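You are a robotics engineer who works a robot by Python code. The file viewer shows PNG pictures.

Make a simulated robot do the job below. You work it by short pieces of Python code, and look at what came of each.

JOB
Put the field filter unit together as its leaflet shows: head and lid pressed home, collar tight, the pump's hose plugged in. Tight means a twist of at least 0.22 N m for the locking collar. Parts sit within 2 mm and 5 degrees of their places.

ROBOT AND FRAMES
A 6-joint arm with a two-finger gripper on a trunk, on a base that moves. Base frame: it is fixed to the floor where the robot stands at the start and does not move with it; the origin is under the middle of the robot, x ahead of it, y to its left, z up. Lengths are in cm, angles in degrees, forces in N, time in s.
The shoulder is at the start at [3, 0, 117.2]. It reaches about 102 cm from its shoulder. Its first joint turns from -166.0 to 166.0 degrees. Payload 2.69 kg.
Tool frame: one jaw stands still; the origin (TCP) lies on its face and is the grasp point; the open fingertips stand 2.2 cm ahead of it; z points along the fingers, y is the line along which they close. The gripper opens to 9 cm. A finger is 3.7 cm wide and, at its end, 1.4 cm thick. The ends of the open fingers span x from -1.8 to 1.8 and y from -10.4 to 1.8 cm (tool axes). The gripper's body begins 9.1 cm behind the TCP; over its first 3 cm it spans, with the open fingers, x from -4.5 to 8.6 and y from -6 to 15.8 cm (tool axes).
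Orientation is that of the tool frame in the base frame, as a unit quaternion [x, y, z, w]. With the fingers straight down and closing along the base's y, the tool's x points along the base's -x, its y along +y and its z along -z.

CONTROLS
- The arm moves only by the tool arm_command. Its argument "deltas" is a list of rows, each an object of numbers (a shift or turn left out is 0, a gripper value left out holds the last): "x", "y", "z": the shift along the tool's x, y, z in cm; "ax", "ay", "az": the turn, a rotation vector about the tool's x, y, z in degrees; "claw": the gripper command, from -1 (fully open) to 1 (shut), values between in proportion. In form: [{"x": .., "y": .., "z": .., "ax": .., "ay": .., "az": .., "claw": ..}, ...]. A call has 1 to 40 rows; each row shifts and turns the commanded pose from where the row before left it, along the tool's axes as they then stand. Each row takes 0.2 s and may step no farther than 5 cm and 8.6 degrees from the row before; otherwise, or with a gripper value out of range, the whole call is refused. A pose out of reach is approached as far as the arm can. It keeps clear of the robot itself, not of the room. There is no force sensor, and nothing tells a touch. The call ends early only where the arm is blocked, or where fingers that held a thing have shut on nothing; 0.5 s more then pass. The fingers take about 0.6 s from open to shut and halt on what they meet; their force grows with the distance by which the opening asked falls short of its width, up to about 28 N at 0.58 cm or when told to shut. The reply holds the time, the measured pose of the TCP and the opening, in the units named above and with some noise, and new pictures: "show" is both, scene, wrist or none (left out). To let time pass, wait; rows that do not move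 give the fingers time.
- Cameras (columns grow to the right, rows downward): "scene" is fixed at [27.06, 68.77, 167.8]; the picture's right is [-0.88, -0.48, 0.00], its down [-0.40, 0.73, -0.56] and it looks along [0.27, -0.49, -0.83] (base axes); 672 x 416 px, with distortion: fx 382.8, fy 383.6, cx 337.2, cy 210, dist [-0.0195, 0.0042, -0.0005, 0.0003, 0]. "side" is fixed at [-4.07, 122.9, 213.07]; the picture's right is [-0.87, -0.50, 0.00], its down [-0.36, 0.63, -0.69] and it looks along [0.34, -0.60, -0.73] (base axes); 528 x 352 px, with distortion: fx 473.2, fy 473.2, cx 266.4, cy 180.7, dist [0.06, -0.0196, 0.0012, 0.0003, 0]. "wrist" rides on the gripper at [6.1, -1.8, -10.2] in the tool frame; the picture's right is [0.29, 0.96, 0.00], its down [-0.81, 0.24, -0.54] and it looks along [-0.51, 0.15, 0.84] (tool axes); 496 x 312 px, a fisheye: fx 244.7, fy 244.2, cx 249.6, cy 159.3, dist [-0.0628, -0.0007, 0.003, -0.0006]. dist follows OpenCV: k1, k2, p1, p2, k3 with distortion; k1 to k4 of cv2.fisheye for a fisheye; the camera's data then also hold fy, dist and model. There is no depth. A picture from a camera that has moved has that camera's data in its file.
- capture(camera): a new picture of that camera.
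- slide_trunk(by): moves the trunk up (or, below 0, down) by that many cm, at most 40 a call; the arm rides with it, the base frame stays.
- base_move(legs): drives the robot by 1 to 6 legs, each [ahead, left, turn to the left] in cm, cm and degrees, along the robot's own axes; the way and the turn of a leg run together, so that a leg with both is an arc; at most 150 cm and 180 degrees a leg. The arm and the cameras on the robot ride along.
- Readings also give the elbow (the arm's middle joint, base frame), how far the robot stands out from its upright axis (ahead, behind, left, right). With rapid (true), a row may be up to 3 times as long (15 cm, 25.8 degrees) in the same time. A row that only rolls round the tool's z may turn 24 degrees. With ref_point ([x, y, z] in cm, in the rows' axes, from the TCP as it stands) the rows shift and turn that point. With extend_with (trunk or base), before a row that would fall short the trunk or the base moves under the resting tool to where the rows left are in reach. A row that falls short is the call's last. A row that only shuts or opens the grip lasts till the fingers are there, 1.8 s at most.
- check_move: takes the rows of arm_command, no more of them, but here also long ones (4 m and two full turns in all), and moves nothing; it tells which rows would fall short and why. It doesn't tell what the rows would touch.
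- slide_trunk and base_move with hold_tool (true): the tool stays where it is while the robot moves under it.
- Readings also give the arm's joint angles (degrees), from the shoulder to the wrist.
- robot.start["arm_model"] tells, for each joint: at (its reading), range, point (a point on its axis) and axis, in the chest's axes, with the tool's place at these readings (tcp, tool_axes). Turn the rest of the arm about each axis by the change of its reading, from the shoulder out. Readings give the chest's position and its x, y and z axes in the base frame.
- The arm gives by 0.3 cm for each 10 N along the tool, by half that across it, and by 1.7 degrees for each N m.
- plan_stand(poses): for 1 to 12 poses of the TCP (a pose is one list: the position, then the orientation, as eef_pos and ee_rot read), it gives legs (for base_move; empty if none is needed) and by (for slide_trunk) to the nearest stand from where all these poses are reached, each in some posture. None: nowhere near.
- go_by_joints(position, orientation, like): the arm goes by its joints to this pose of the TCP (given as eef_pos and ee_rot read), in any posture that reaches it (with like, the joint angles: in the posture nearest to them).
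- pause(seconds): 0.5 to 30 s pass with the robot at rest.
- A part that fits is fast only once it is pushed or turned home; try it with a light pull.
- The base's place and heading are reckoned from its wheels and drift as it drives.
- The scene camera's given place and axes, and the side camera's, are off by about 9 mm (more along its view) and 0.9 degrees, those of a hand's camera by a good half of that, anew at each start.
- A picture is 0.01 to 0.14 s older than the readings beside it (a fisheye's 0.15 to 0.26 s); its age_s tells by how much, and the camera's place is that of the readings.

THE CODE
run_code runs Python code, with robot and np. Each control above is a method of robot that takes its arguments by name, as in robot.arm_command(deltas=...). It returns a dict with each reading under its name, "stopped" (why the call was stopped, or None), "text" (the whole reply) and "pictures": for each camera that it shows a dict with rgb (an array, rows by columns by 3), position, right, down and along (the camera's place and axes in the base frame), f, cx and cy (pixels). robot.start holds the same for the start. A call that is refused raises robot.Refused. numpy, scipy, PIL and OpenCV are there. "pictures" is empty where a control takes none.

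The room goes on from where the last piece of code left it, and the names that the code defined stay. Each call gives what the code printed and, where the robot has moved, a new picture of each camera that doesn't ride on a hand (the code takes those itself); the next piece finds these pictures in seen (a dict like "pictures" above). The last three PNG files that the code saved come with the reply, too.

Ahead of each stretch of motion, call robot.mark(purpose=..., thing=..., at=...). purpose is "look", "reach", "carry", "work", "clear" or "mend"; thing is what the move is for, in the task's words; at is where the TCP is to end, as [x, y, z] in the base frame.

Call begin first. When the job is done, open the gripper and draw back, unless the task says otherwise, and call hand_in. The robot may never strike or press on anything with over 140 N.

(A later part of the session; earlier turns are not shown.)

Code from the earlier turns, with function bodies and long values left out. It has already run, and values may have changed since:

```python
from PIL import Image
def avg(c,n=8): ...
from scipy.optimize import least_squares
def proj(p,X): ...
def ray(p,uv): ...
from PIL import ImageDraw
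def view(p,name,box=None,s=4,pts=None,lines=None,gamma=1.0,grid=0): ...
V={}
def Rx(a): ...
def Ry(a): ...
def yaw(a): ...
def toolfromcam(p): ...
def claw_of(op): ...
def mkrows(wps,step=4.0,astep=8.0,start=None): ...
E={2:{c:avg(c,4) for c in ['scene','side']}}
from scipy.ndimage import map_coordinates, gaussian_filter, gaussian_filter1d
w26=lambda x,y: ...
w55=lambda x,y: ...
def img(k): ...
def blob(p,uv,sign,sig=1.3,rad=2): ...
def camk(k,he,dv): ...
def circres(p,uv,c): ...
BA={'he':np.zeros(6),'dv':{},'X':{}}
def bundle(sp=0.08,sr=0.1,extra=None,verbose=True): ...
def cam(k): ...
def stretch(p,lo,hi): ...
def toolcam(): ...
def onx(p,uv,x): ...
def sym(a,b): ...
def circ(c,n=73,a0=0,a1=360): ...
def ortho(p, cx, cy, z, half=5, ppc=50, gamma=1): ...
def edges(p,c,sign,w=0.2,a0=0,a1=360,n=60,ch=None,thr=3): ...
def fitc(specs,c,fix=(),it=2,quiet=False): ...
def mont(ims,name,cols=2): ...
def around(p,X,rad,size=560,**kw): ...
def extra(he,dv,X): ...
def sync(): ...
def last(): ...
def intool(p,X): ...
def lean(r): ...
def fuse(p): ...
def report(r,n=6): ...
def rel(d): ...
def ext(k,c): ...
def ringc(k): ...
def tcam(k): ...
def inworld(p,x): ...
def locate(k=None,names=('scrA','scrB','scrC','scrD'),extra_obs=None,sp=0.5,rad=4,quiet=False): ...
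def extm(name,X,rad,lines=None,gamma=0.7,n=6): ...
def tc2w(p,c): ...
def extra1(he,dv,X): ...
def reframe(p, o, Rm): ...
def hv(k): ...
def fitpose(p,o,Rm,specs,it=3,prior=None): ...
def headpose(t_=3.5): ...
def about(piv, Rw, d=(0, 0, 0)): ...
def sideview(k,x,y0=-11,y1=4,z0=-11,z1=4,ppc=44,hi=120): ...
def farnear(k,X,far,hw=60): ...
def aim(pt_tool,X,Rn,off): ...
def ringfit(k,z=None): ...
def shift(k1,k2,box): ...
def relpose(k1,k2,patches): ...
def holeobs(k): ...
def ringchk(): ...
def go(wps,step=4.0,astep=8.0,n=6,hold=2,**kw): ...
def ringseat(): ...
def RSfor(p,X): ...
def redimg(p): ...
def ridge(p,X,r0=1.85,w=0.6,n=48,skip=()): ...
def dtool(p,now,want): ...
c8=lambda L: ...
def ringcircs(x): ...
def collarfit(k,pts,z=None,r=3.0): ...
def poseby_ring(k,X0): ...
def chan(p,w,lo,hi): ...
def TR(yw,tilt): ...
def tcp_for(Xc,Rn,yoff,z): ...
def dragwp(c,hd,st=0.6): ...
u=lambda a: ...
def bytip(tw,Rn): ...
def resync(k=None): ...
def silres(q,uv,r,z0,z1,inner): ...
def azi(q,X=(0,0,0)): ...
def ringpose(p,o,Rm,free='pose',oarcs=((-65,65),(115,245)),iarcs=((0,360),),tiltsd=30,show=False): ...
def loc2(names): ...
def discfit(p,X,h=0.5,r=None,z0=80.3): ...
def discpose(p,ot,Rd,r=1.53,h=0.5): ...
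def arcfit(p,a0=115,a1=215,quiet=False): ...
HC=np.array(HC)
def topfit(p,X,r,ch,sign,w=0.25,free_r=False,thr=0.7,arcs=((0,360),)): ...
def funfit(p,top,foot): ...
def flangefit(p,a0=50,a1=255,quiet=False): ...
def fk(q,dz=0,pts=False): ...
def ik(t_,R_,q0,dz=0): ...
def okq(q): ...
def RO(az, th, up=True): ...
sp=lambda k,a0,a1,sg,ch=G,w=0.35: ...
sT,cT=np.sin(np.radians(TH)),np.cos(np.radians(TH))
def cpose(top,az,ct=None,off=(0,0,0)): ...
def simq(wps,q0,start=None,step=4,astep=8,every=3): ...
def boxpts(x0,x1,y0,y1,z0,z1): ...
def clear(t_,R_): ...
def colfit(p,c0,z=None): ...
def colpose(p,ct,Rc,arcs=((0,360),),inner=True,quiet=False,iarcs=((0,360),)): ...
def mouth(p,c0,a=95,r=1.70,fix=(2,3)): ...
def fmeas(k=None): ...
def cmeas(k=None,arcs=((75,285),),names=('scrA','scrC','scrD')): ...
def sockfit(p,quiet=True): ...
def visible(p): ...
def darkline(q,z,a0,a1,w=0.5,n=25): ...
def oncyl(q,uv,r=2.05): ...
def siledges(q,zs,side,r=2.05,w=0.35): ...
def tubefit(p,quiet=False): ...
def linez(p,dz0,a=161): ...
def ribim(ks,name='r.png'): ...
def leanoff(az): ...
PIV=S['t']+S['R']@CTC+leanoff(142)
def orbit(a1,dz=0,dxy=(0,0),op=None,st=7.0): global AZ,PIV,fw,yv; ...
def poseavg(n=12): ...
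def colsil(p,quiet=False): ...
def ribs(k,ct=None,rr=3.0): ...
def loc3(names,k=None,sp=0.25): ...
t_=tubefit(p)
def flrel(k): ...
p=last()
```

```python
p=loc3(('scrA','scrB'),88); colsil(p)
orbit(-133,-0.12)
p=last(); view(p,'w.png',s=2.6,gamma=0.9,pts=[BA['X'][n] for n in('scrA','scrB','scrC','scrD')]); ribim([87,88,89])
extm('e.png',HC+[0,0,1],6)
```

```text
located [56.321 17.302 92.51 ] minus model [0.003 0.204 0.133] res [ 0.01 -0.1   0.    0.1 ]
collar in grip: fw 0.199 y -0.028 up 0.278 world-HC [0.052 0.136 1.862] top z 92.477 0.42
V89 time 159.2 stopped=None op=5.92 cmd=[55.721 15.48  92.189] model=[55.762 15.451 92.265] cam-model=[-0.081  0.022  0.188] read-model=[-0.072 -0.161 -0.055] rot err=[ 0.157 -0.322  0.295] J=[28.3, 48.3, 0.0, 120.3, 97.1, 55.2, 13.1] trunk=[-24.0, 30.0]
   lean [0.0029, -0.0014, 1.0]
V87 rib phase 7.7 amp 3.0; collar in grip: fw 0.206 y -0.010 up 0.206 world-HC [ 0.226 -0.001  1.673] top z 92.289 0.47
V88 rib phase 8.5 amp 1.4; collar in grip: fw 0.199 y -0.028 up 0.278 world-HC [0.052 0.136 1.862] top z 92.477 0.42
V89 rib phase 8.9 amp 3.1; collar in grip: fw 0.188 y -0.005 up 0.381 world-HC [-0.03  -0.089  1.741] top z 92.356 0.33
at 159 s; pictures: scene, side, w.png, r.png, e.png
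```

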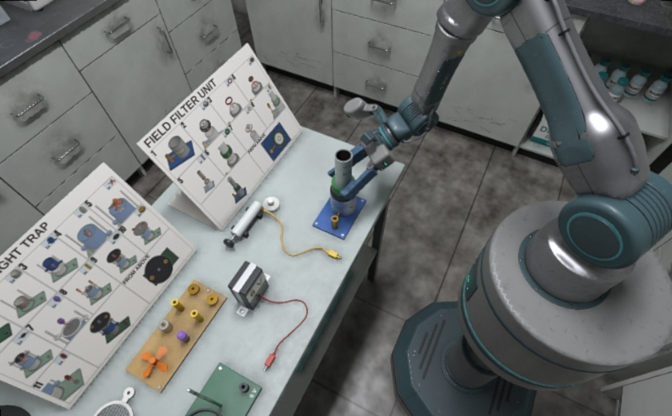

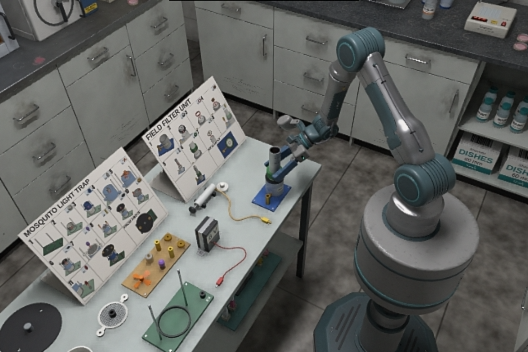

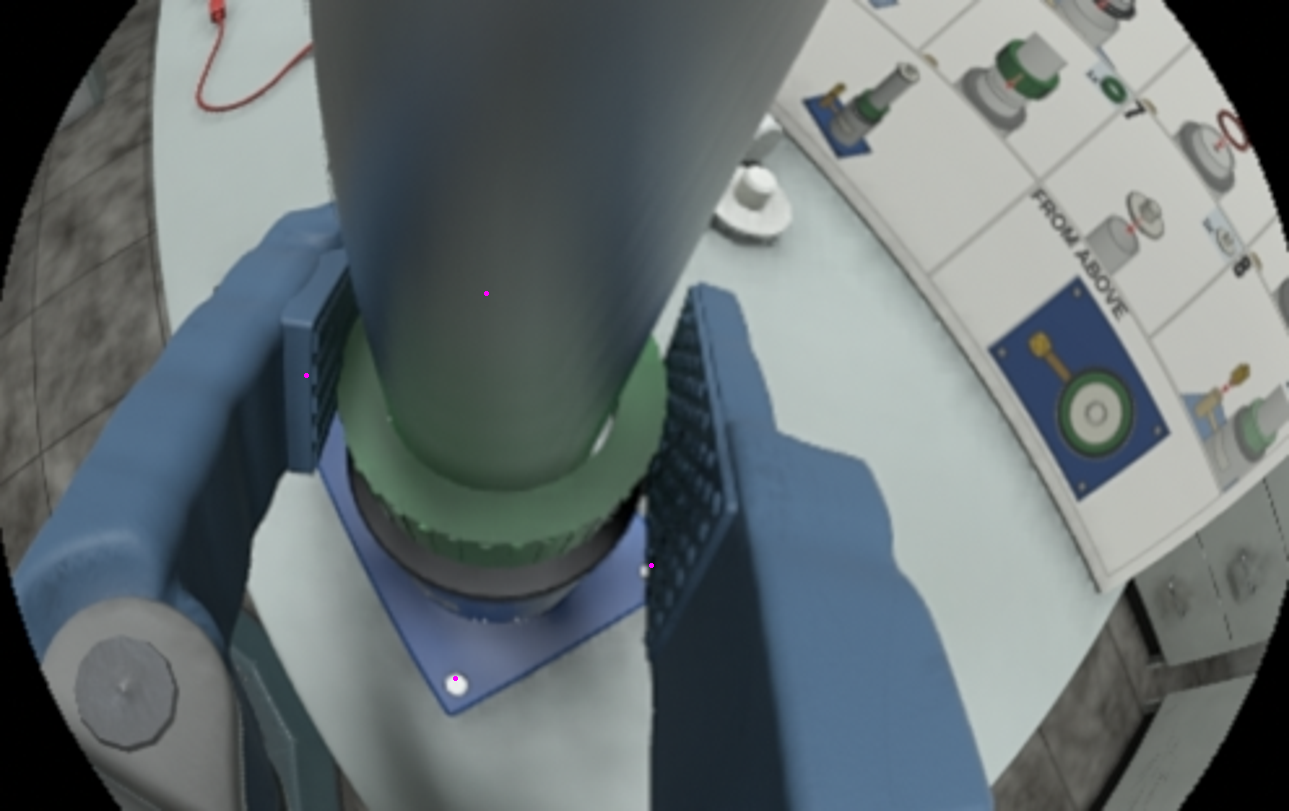

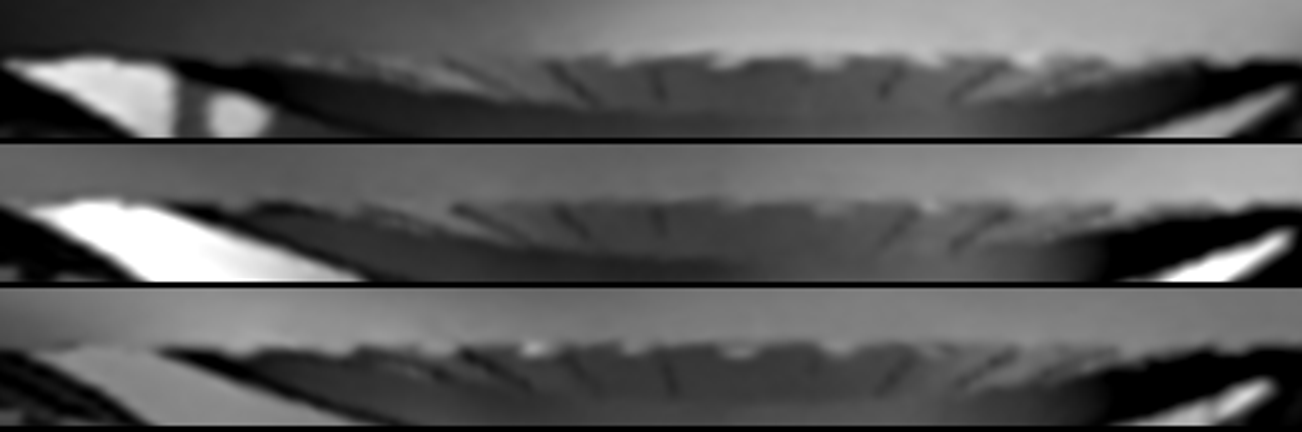

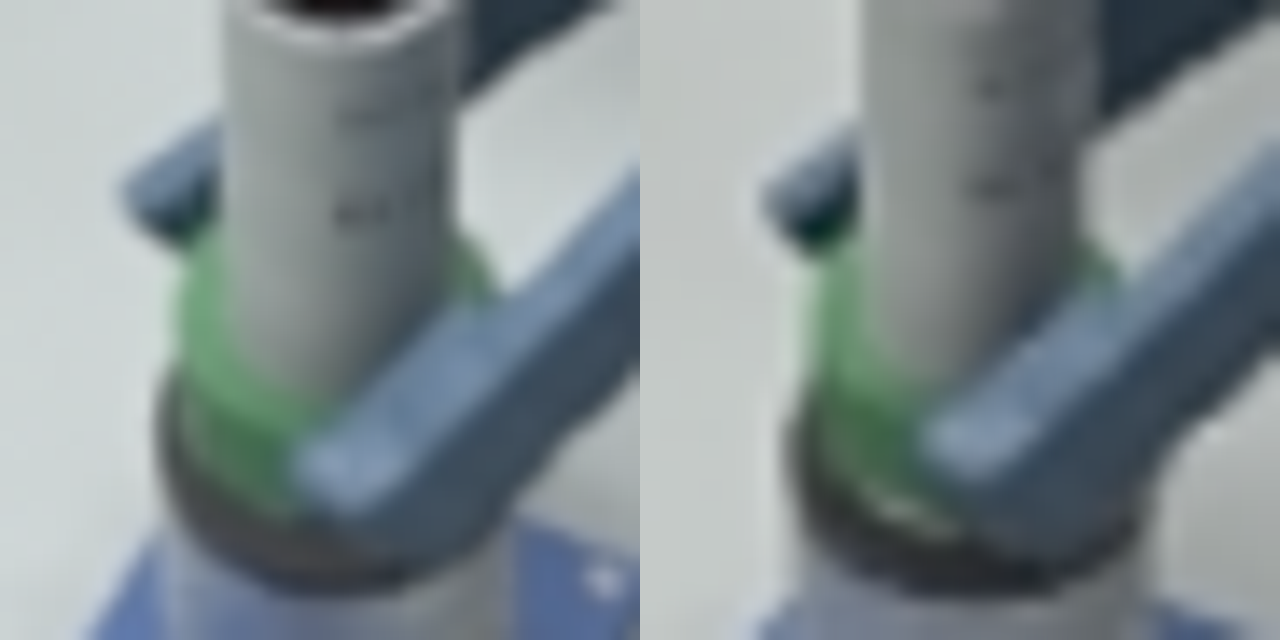

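```python
orbit(-168,-0.02)
p=last(); view(p,'w.png',s=2.6,gamma=0.9,pts=[BA['X'][n] for n in('scrA','scrB','scrC','scrD')]); ribim([88,89,90])
extm('e.png',HC+[0,0,1],6)
```

```text
V90 time 160.7 stopped=None op=5.98 cmd=[54.35  14.423 92.169] model=[54.363 14.459 92.265] cam-model=[ 0.026 -0.067 -0.053] read-model=[-0.013 -0.079  0.005] rot err=[-0.113  0.086  0.272] J=[20.1, 45.2, 0.0, 137.5, 148.8, 59.3, -1.9] trunk=[-24.0, 30.0]
   lean [0.0026, -0.0007, 1.0]
V88 rib phase 8.5 amp 1.4; collar in grip: fw 0.199 y -0.028 up 0.278 world-HC [0.052 0.136 1.862] top z 92.477 0.42
V89 rib phase 8.9 amp 3.1; collar in grip: fw 0.188 y -0.005 up 0.381 world-HC [-0.03  -0.089  1.741] top z 92.356 0.33
V90 rib phase 8.9 amp 3.4; collar in grip: fw 0.209 y -0.005 up 0.382 world-HC [-0.056 -0.019  1.699] top z 92.314 0.41
at 161 s; pictures: scene, side, w.png, r.png, e.png
```

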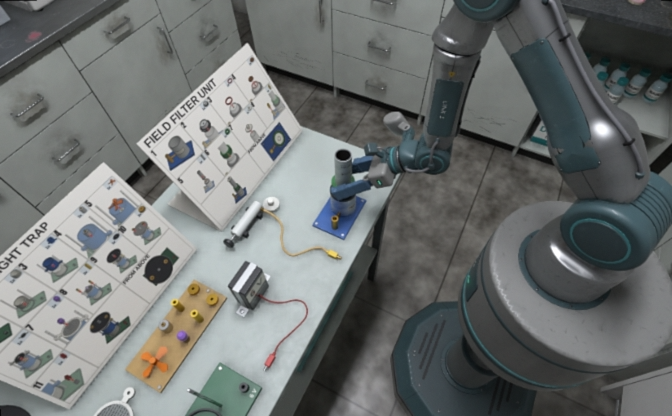

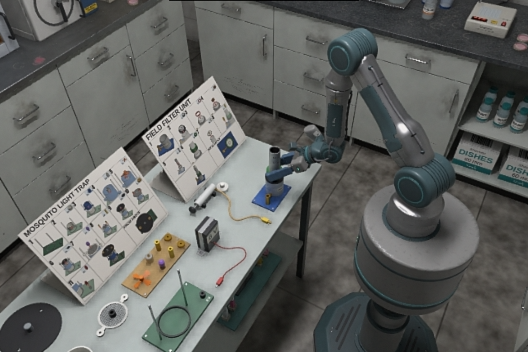

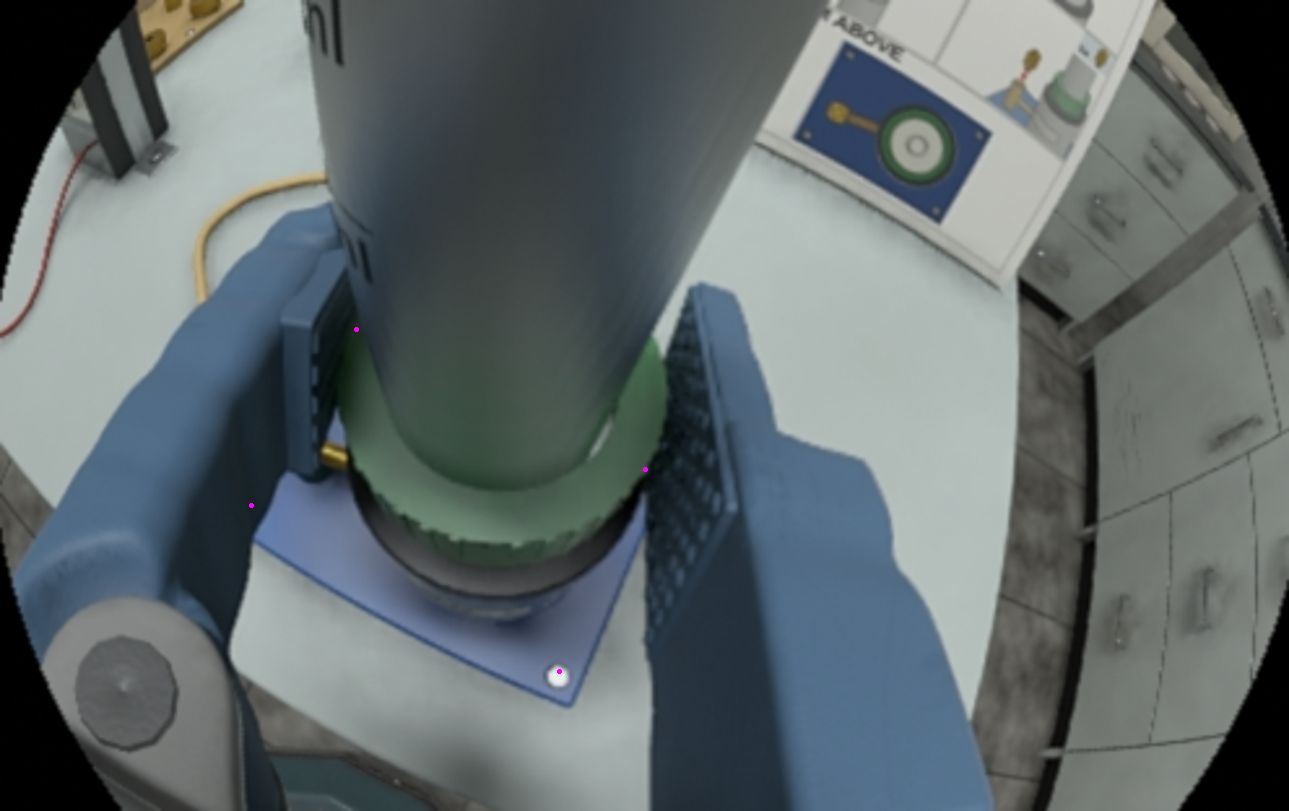

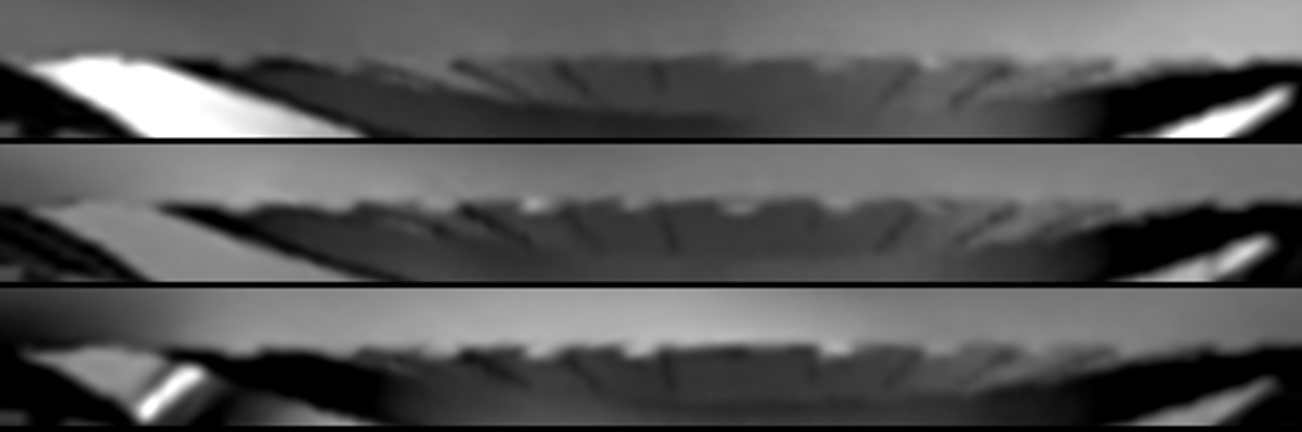

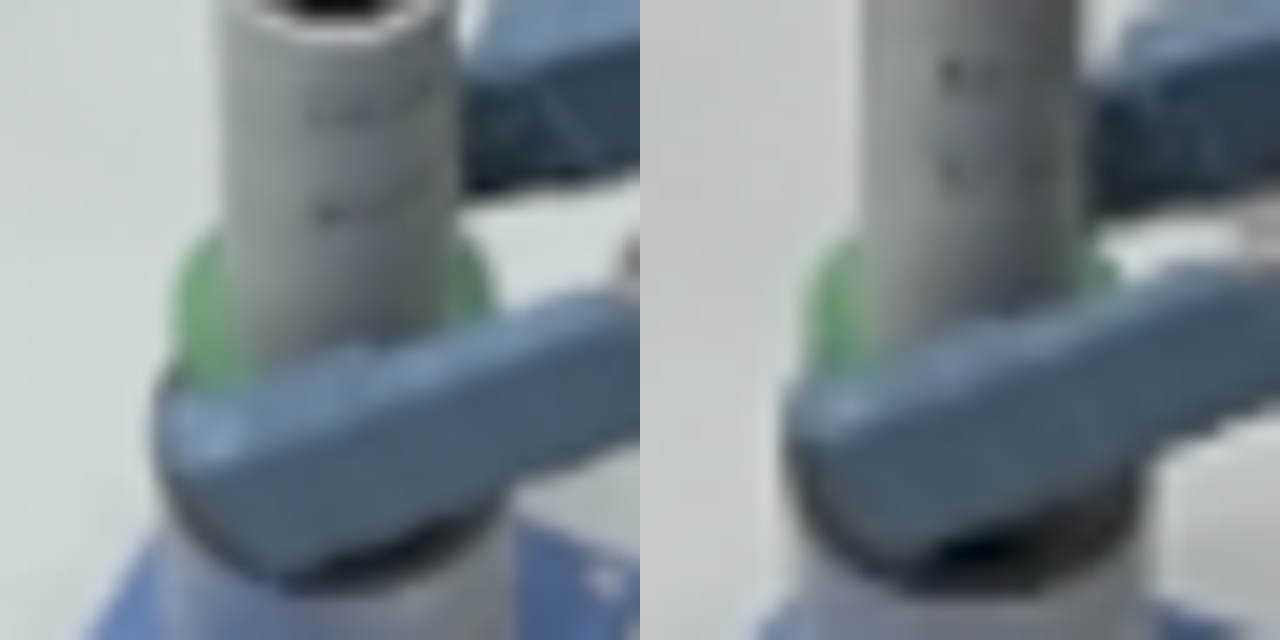

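```python
def unwrap(k,a0=90,a1=220,z0=4.0,z1=9.0):
    p=cam(k); o=tubefit(p); c_=colsil(p,True); A,Z=np.meshgrid(np.radians(np.linspace(a0,a1,400)),np.linspace(z1,z0,1001))
    X=np.c_[o[0]+2.05*np.cos(A.ravel()),o[1]+2.05*np.sin(A.ravel()),c_[2]+Z.ravel()]; uv=proj(p,X)
    M=map_coordinates(p['rgb'].mean(2),[uv[:,1],uv[:,0]],order=3).reshape(A.shape)
    vis=((p['position'][:2]-X[:,:2])*(X[:,:2]-o[:2])).sum(1).reshape(A.shape)>0
    im=Image.fromarray(np.clip(M*vis*2.2,0,255).astype(np.uint8)).convert('RGB'); d=ImageDraw.Draw(im)
    for z in np.arange(z0,z1,0.2): y=(z1-z)*200; d.line([(0,y),(15,y)],fill=(255,255,0)); d.line([(385,y),(400,y)],fill=(255,255,0)); d.text((17,y-5),'%.1f'%z,fill=(255,255,0))
    return im
mont([unwrap(k) for k in (84,90,85)],'m.png',cols=3)
```

```text
at 161 s; pictures: m.png
```

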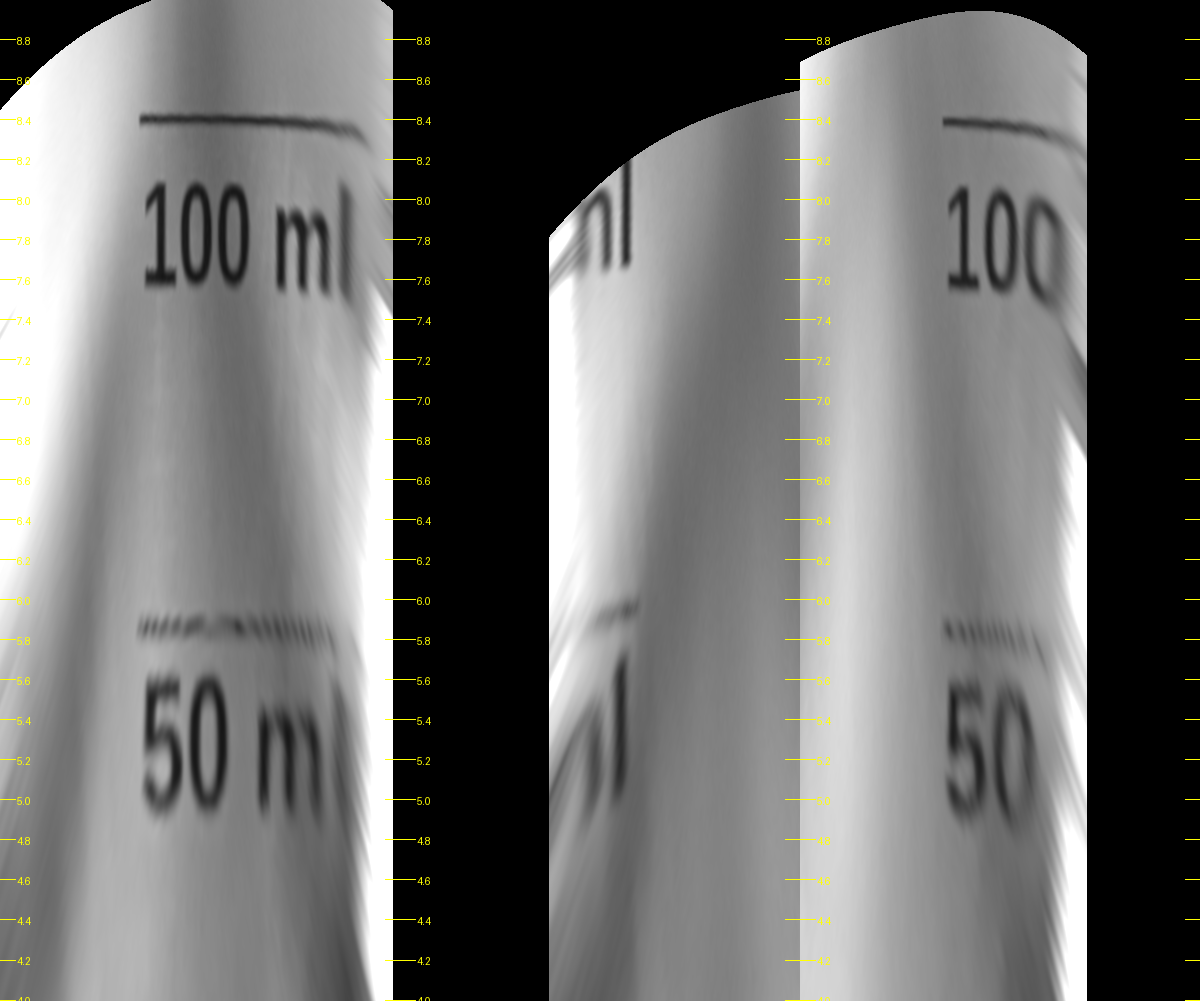

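```python
def unw(p,c,r,a0,a1,z0,z1,gain=2.0,ppc=150):
    n=int((z1-z0)*ppc)+1; A,Z=np.meshgrid(np.radians(np.linspace(a0,a1,300)),np.linspace(z1,z0,n))
    uv=proj(p,np.c_[c[0]+r*np.cos(A.ravel()),c[1]+r*np.sin(A.ravel()),c[2]+Z.ravel()])
    M=map_coordinates(p['rgb'].mean(2),[uv[:,1],uv[:,0]],order=3).reshape(A.shape)
    im=Image.fromarray(np.clip((M-np.median(M))*gain+128,0,255).astype(np.uint8)).convert('RGB'); d=ImageDraw.Draw(im)
    for z in np.arange(z0,z1,0.2): y=(z1-z)*ppc; d.line([(0,y),(15,y)],fill=(255,0,0)); d.line([(145,y),(155,y)],fill=(255,0,0)); d.text((17,y-5),'%.1f'%z,fill=(255,0,0))
    return im
q=cam(56); o=np.array([65.25,1.75,0.])
for it in range(3):
    qq=reframe(q,o,np.eye(3)); e=np.r_[siledges(qq,np.linspace(82,85,20),1),siledges(qq,np.linspace(82,85,20),-1)]
    def g(x):
        v=ray(q,e)[:,:2]; v/=np.linalg.norm(v,axis=1)[:,None]; d=x-q['position'][:2]; return (np.abs(v[:,0]*d[1]-v[:,1]*d[0])-2.05)*15
    o[:2]=least_squares(g,o[:2],loss='cauchy',f_scale=0.3).x
print(o,len(e))
o=np.array([65.17,o[1],80.3])
c77=inworld(cam(77),[-0.62,-2.81,-0.34])
mont([unw(q,o,2.05,140,220,-0.4,8,4,120),unw(q,o,2.41,140,220,-0.4,2,4),unw(cam(44),[71.976,8.238,82.554],2.125,-90,10,-1.6,0.4,8),unw(cam(77),c77,2.125,-80,20,-1.6,0.4,8)],'m.png',cols=4)
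```

```text
[65.274  1.647  0.   ] 34
at 161 s; pictures: m.png
```

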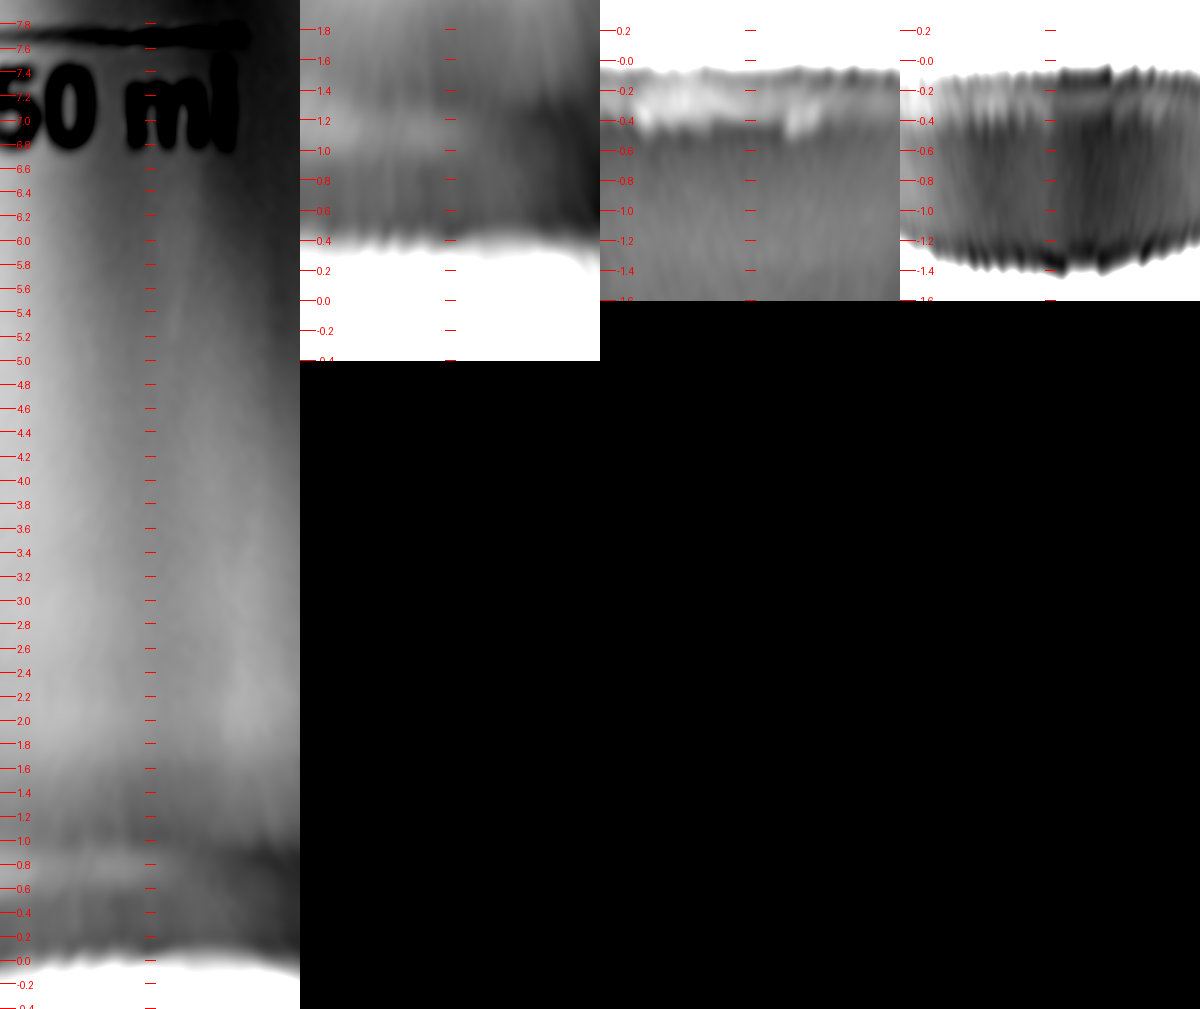

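```python
robot.mark(purpose='work',thing='locking collar',at=list(rel([0,0,0.4])))
go([(rel([0,0,0.4]),None,None,0.08)],hold=3); PIV[2]+=0.4
p=last(); ribim([90,91]); mont([unwrap(k) for k in (84,90,91)],'m.png',cols=3)
view(p,'w.png',s=2.6,gamma=0.9)
```

```text
V91 time 162.4 stopped=None op=5.93 cmd=[54.35  14.423 92.569] model=[54.391 14.449 92.648] cam-model=[0.021 0.063 0.065] read-model=[ 0.149 -0.129 -0.148] rot err=[-0.138  0.076  0.329] J=[20.1, 44.6, 0.0, 137.6, 148.5, 58.9, -1.7] trunk=[-24.0, 30.0]
   lean [0.0029, -0.0008, 1.0]
V90 rib phase 8.9 amp 3.4; collar in grip: fw 0.209 y -0.005 up 0.382 world-HC [-0.056 -0.019  1.699] top z 92.314 0.41
V91 rib phase 9.0 amp 5.9; collar in grip: fw 0.224 y -0.001 up 0.364 world-HC [-0.017 -0.004  2.086] top z 92.701 0.38
at 162 s; pictures: scene, side, r.png, m.png, w.png
```

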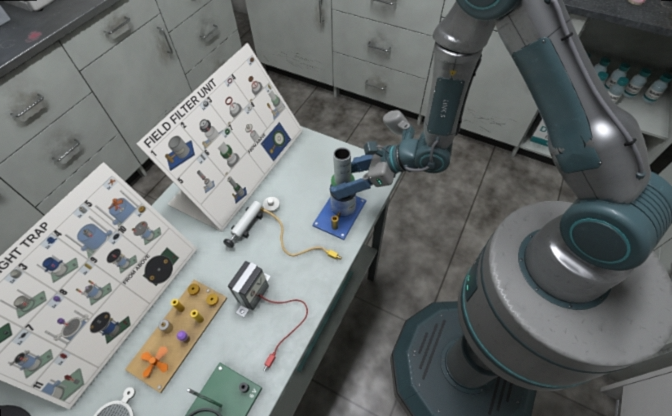

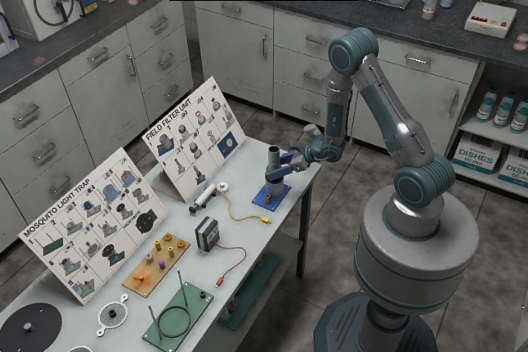

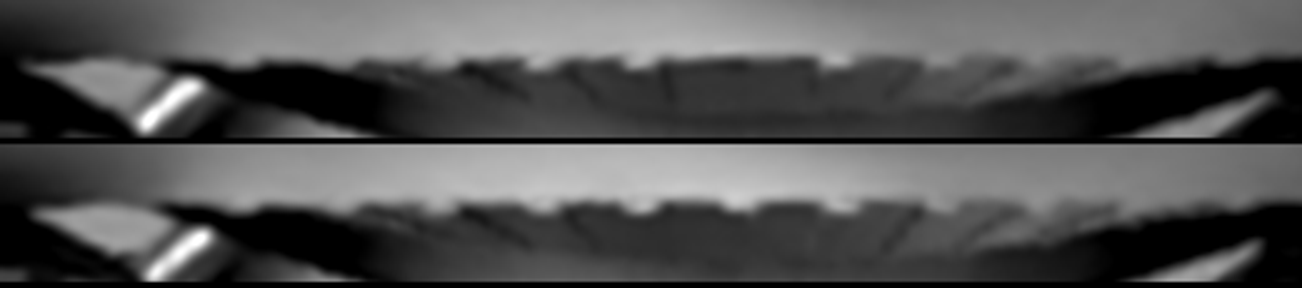

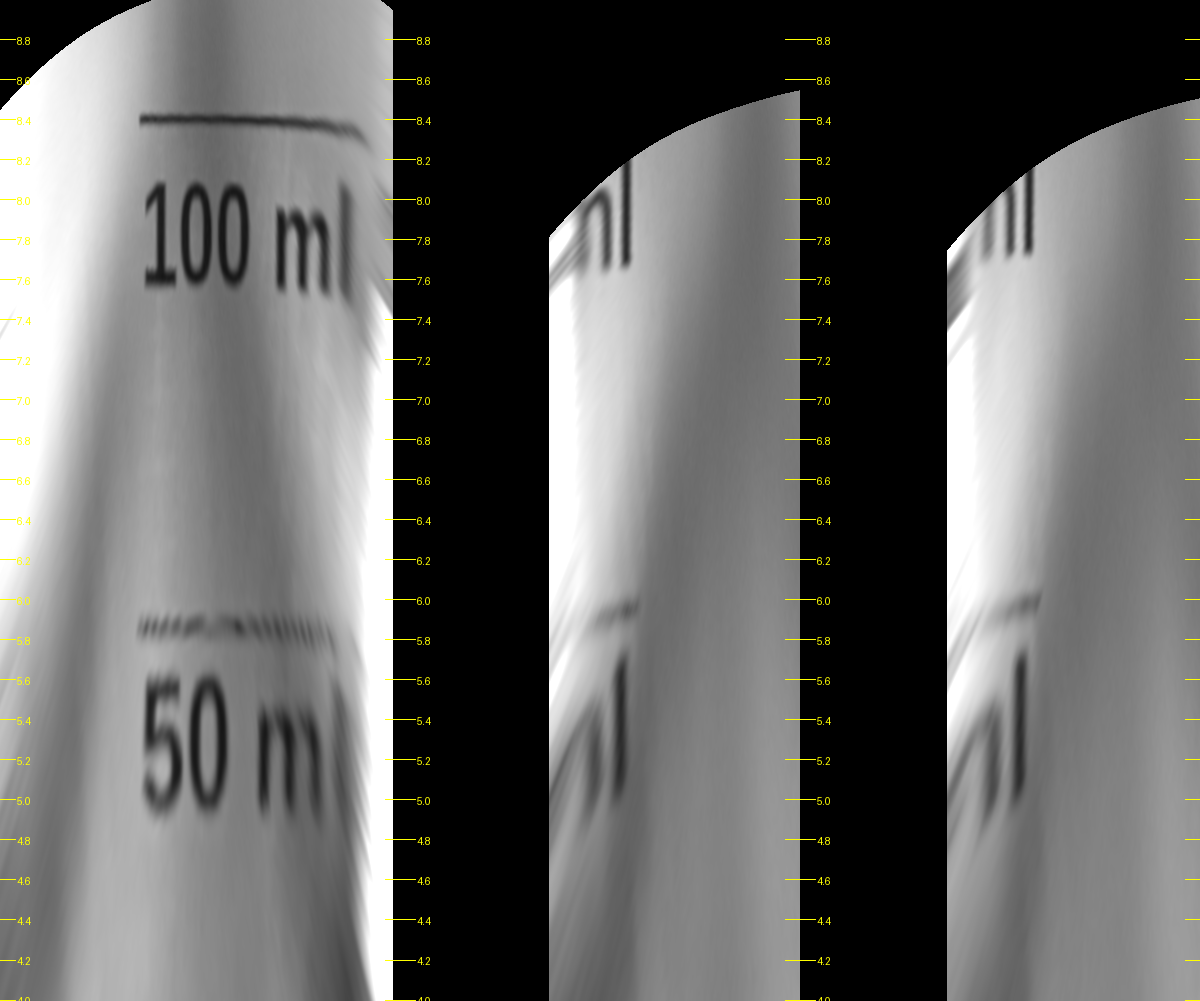

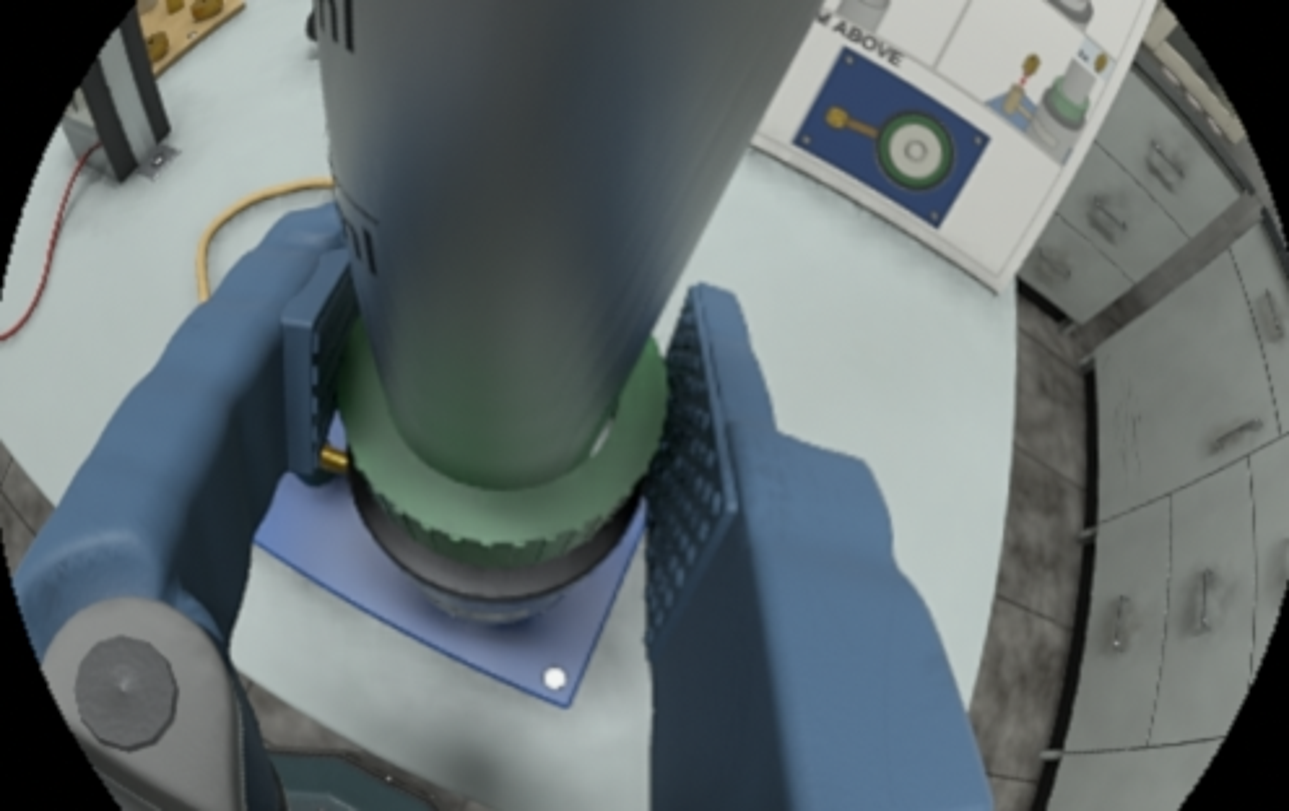

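```python
E[91]={c:avg(c,6) for c in ['scene','side']}
mont([around(ext(k,c),HC+[0,0,3],8,size=620,gamma=0.7) for c in('scene','side') for k in (90,91)],'e.png')
mont([view(cam(k),None,box=(90,130,270,285),s=3.6,gamma=0.7) for k in (84,89,90,91)],'m.png',cols=2)
for k in (84,85,86,87,88,89,90,91):
    q=cam(k); o=colsil(q,True); d=tubefit(q)-o; print(k,'tube-collar',(d[:2]@(q['Rt'][:2,2]/sT)).round(3),(d[:2]@q['Rt'][:2,1]).round(3),'world',d[:2]); flrel(k)
```

```text
84 tube-collar -0.144 0.04 world [-0.138  0.056]
84 collar top above flange [3.671 0.006] 59 0.3
85 tube-collar -0.09 0.05 world [-0.074  0.071]
85 collar top above flange [3.918 0.001] 67 0.58
86 tube-collar -0.165 0.046 world [0.114 0.127]
86 collar top above flange [ 3.929 -0.07 ] 64 0.22
87 tube-collar -3.104 -0.347 world [ 2.044 -2.36 ]
87 collar top above flange [ 3.739 -0.   ] 70 0.21
88 tube-collar -0.012 0.039 world [ 0.037 -0.017]
88 collar top above flange [3.735 0.018] 69 0.34
89 tube-collar -0.037 -0.014 world [-0.035 -0.018]
89 collar top above flange [ 3.523 -0.007] 68 0.37
90 tube-collar -0.061 -0.009 world [-0.062 -0.004]
90 collar top above flange [ 3.651 -0.012] 68 0.24
91 tube-collar 0.041 -0.015 world [0.036 0.023]
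91 collar top above flange [4.228 0.051] 70 0.33
at 162 s; pictures: e.png, m.png
```

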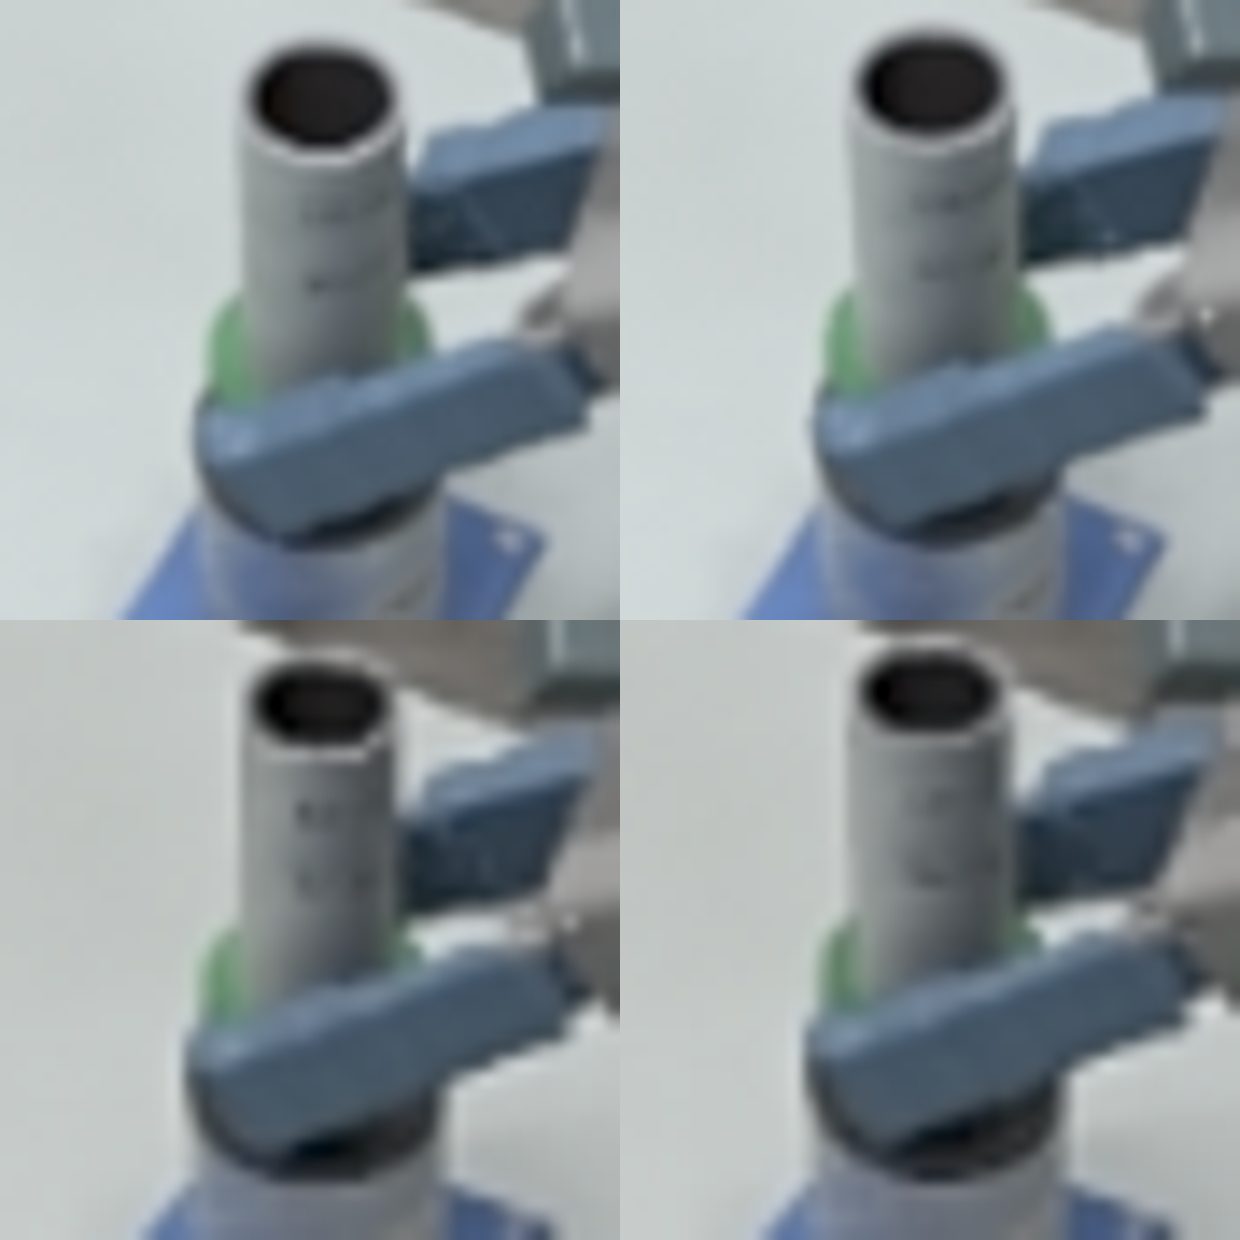

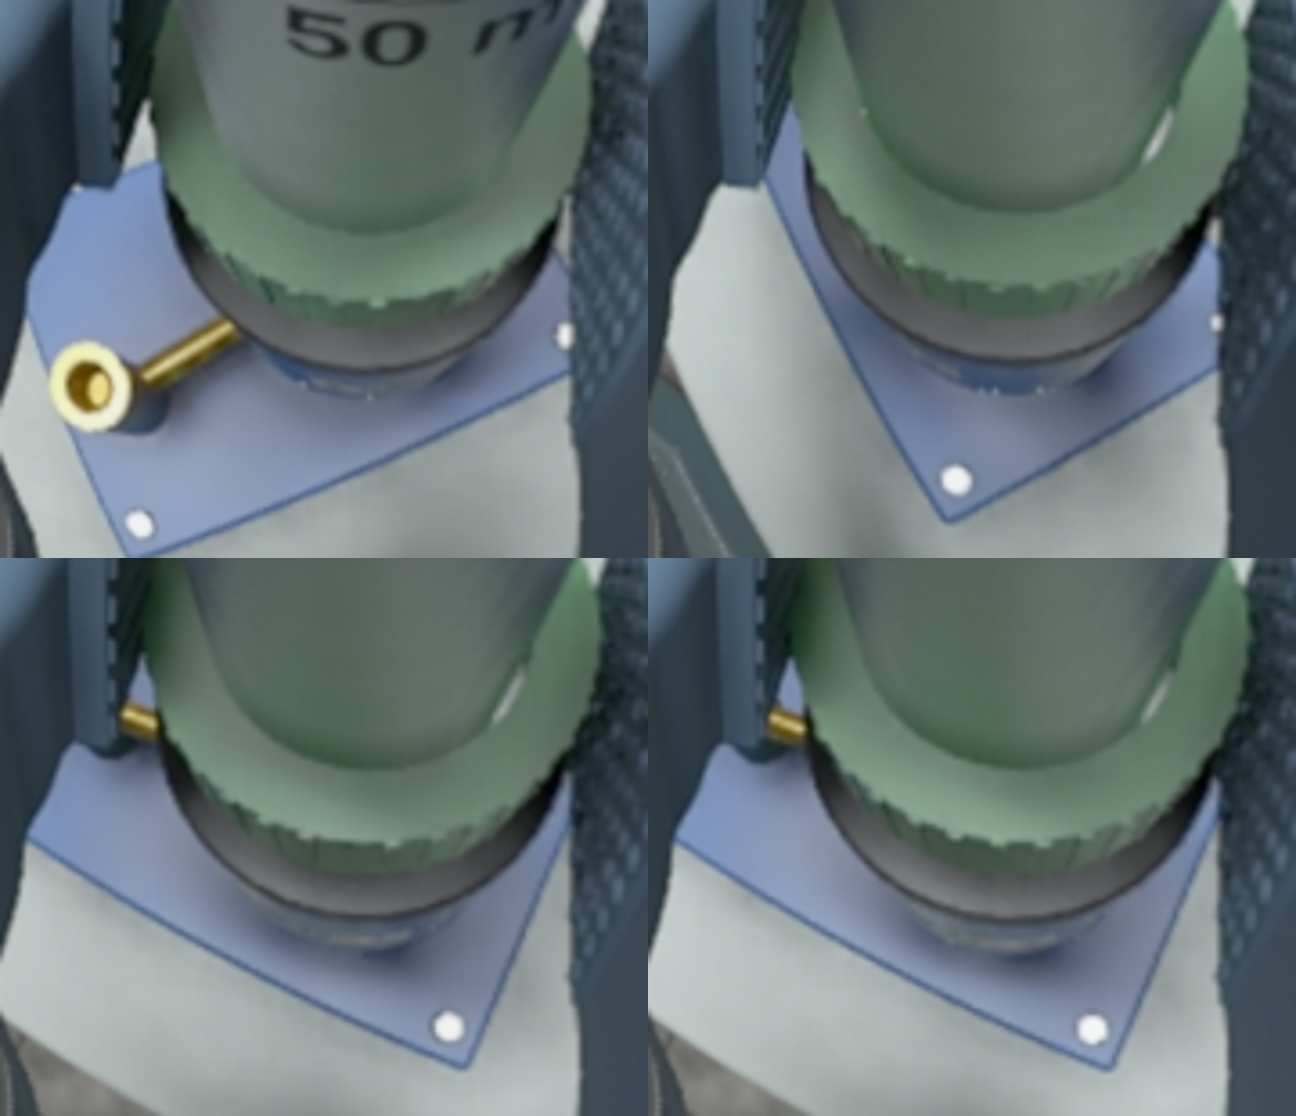

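```python
BA['dv'][90]=np.array([0.25,0.0,0.05,0,0,0])
pt=[((205,250,226,275),81.2),((70,62,112,90),80.6),((35,45,70,72),80.5),((355,85,395,118),80.4),((310,25,375,75),84.0),((0,60,30,130),80.5),((420,50,470,110),30),((425,210,475,260),20),((125,170,134,182),83.5)]
p2=relpose(90,91,pt)
for k in (84,85,86,87,88,89,90,91):
    q=cam(k); o=colsil(q,True); a=azi(q,o)+180
    e=edges(q,[o[0],o[1],o[2]-3.9,3.49],1,0.25,a-68,a+62,n=130,ch=(-1,0,1),thr=0.8)
    g=lambda x:circres(q,e,np.r_[o+x,3.49])
    s=least_squares(g,[0,0,-3.9],loss='soft_l1',f_scale=0.3); print(k,'flange-collar fw,y,z',(s.x[:2]@(q['Rt'][:2,2]/sT)).round(3),(s.x[:2]@q['Rt'][:2,1]).round(3),s.x[2].round(3),len(e),np.median(abs(s.fun)).round(2))
ims=[]
for c in('scene','side'):
    q=ext(91,c); q['rgb']=128+3*(E[91][c]['rgb']-E[90][c]['rgb']); ims.append(around(q,HC+[0,0,3],8,size=620))
q=cam(91); q['rgb']=128+3*(V[91]['rgb']-V[90]['rgb']); ims.append(view(q,None,box=(90,130,270,285),s=3.4))
mont(ims,'m.png')
```

```text
moved [ 0.105 -0.043  0.267] turned [ 0.039 -0.01   0.172] res [-0.04  0.21  0.62 -0.42 -0.39  0.04 -0.07 -0.01 -0.19 -0.25  0.69 -0.57 -0.07 -0.04  0.16  0.14  0.07  0.15]
84 flange-collar fw,y,z -0.061 -0.018 -3.597 113 0.15
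85 flange-collar fw,y,z -0.08 -0.008 -3.646 126 0.22
86 flange-collar fw,y,z -0.067 -0.006 -3.607 119 0.1
87 flange-collar fw,y,z -0.07 -0.022 -3.613 130 0.13
88 flange-collar fw,y,z -0.081 -0.021 -3.536 129 0.19
89 flange-collar fw,y,z -0.055 -0.02 -3.591 126 0.18
90 flange-collar fw,y,z -0.065 -0.032 -3.564 128 0.16
91 flange-collar fw,y,z -0.128 -0.023 -3.573 130 0.16
at 162 s; pictures: m.png
```

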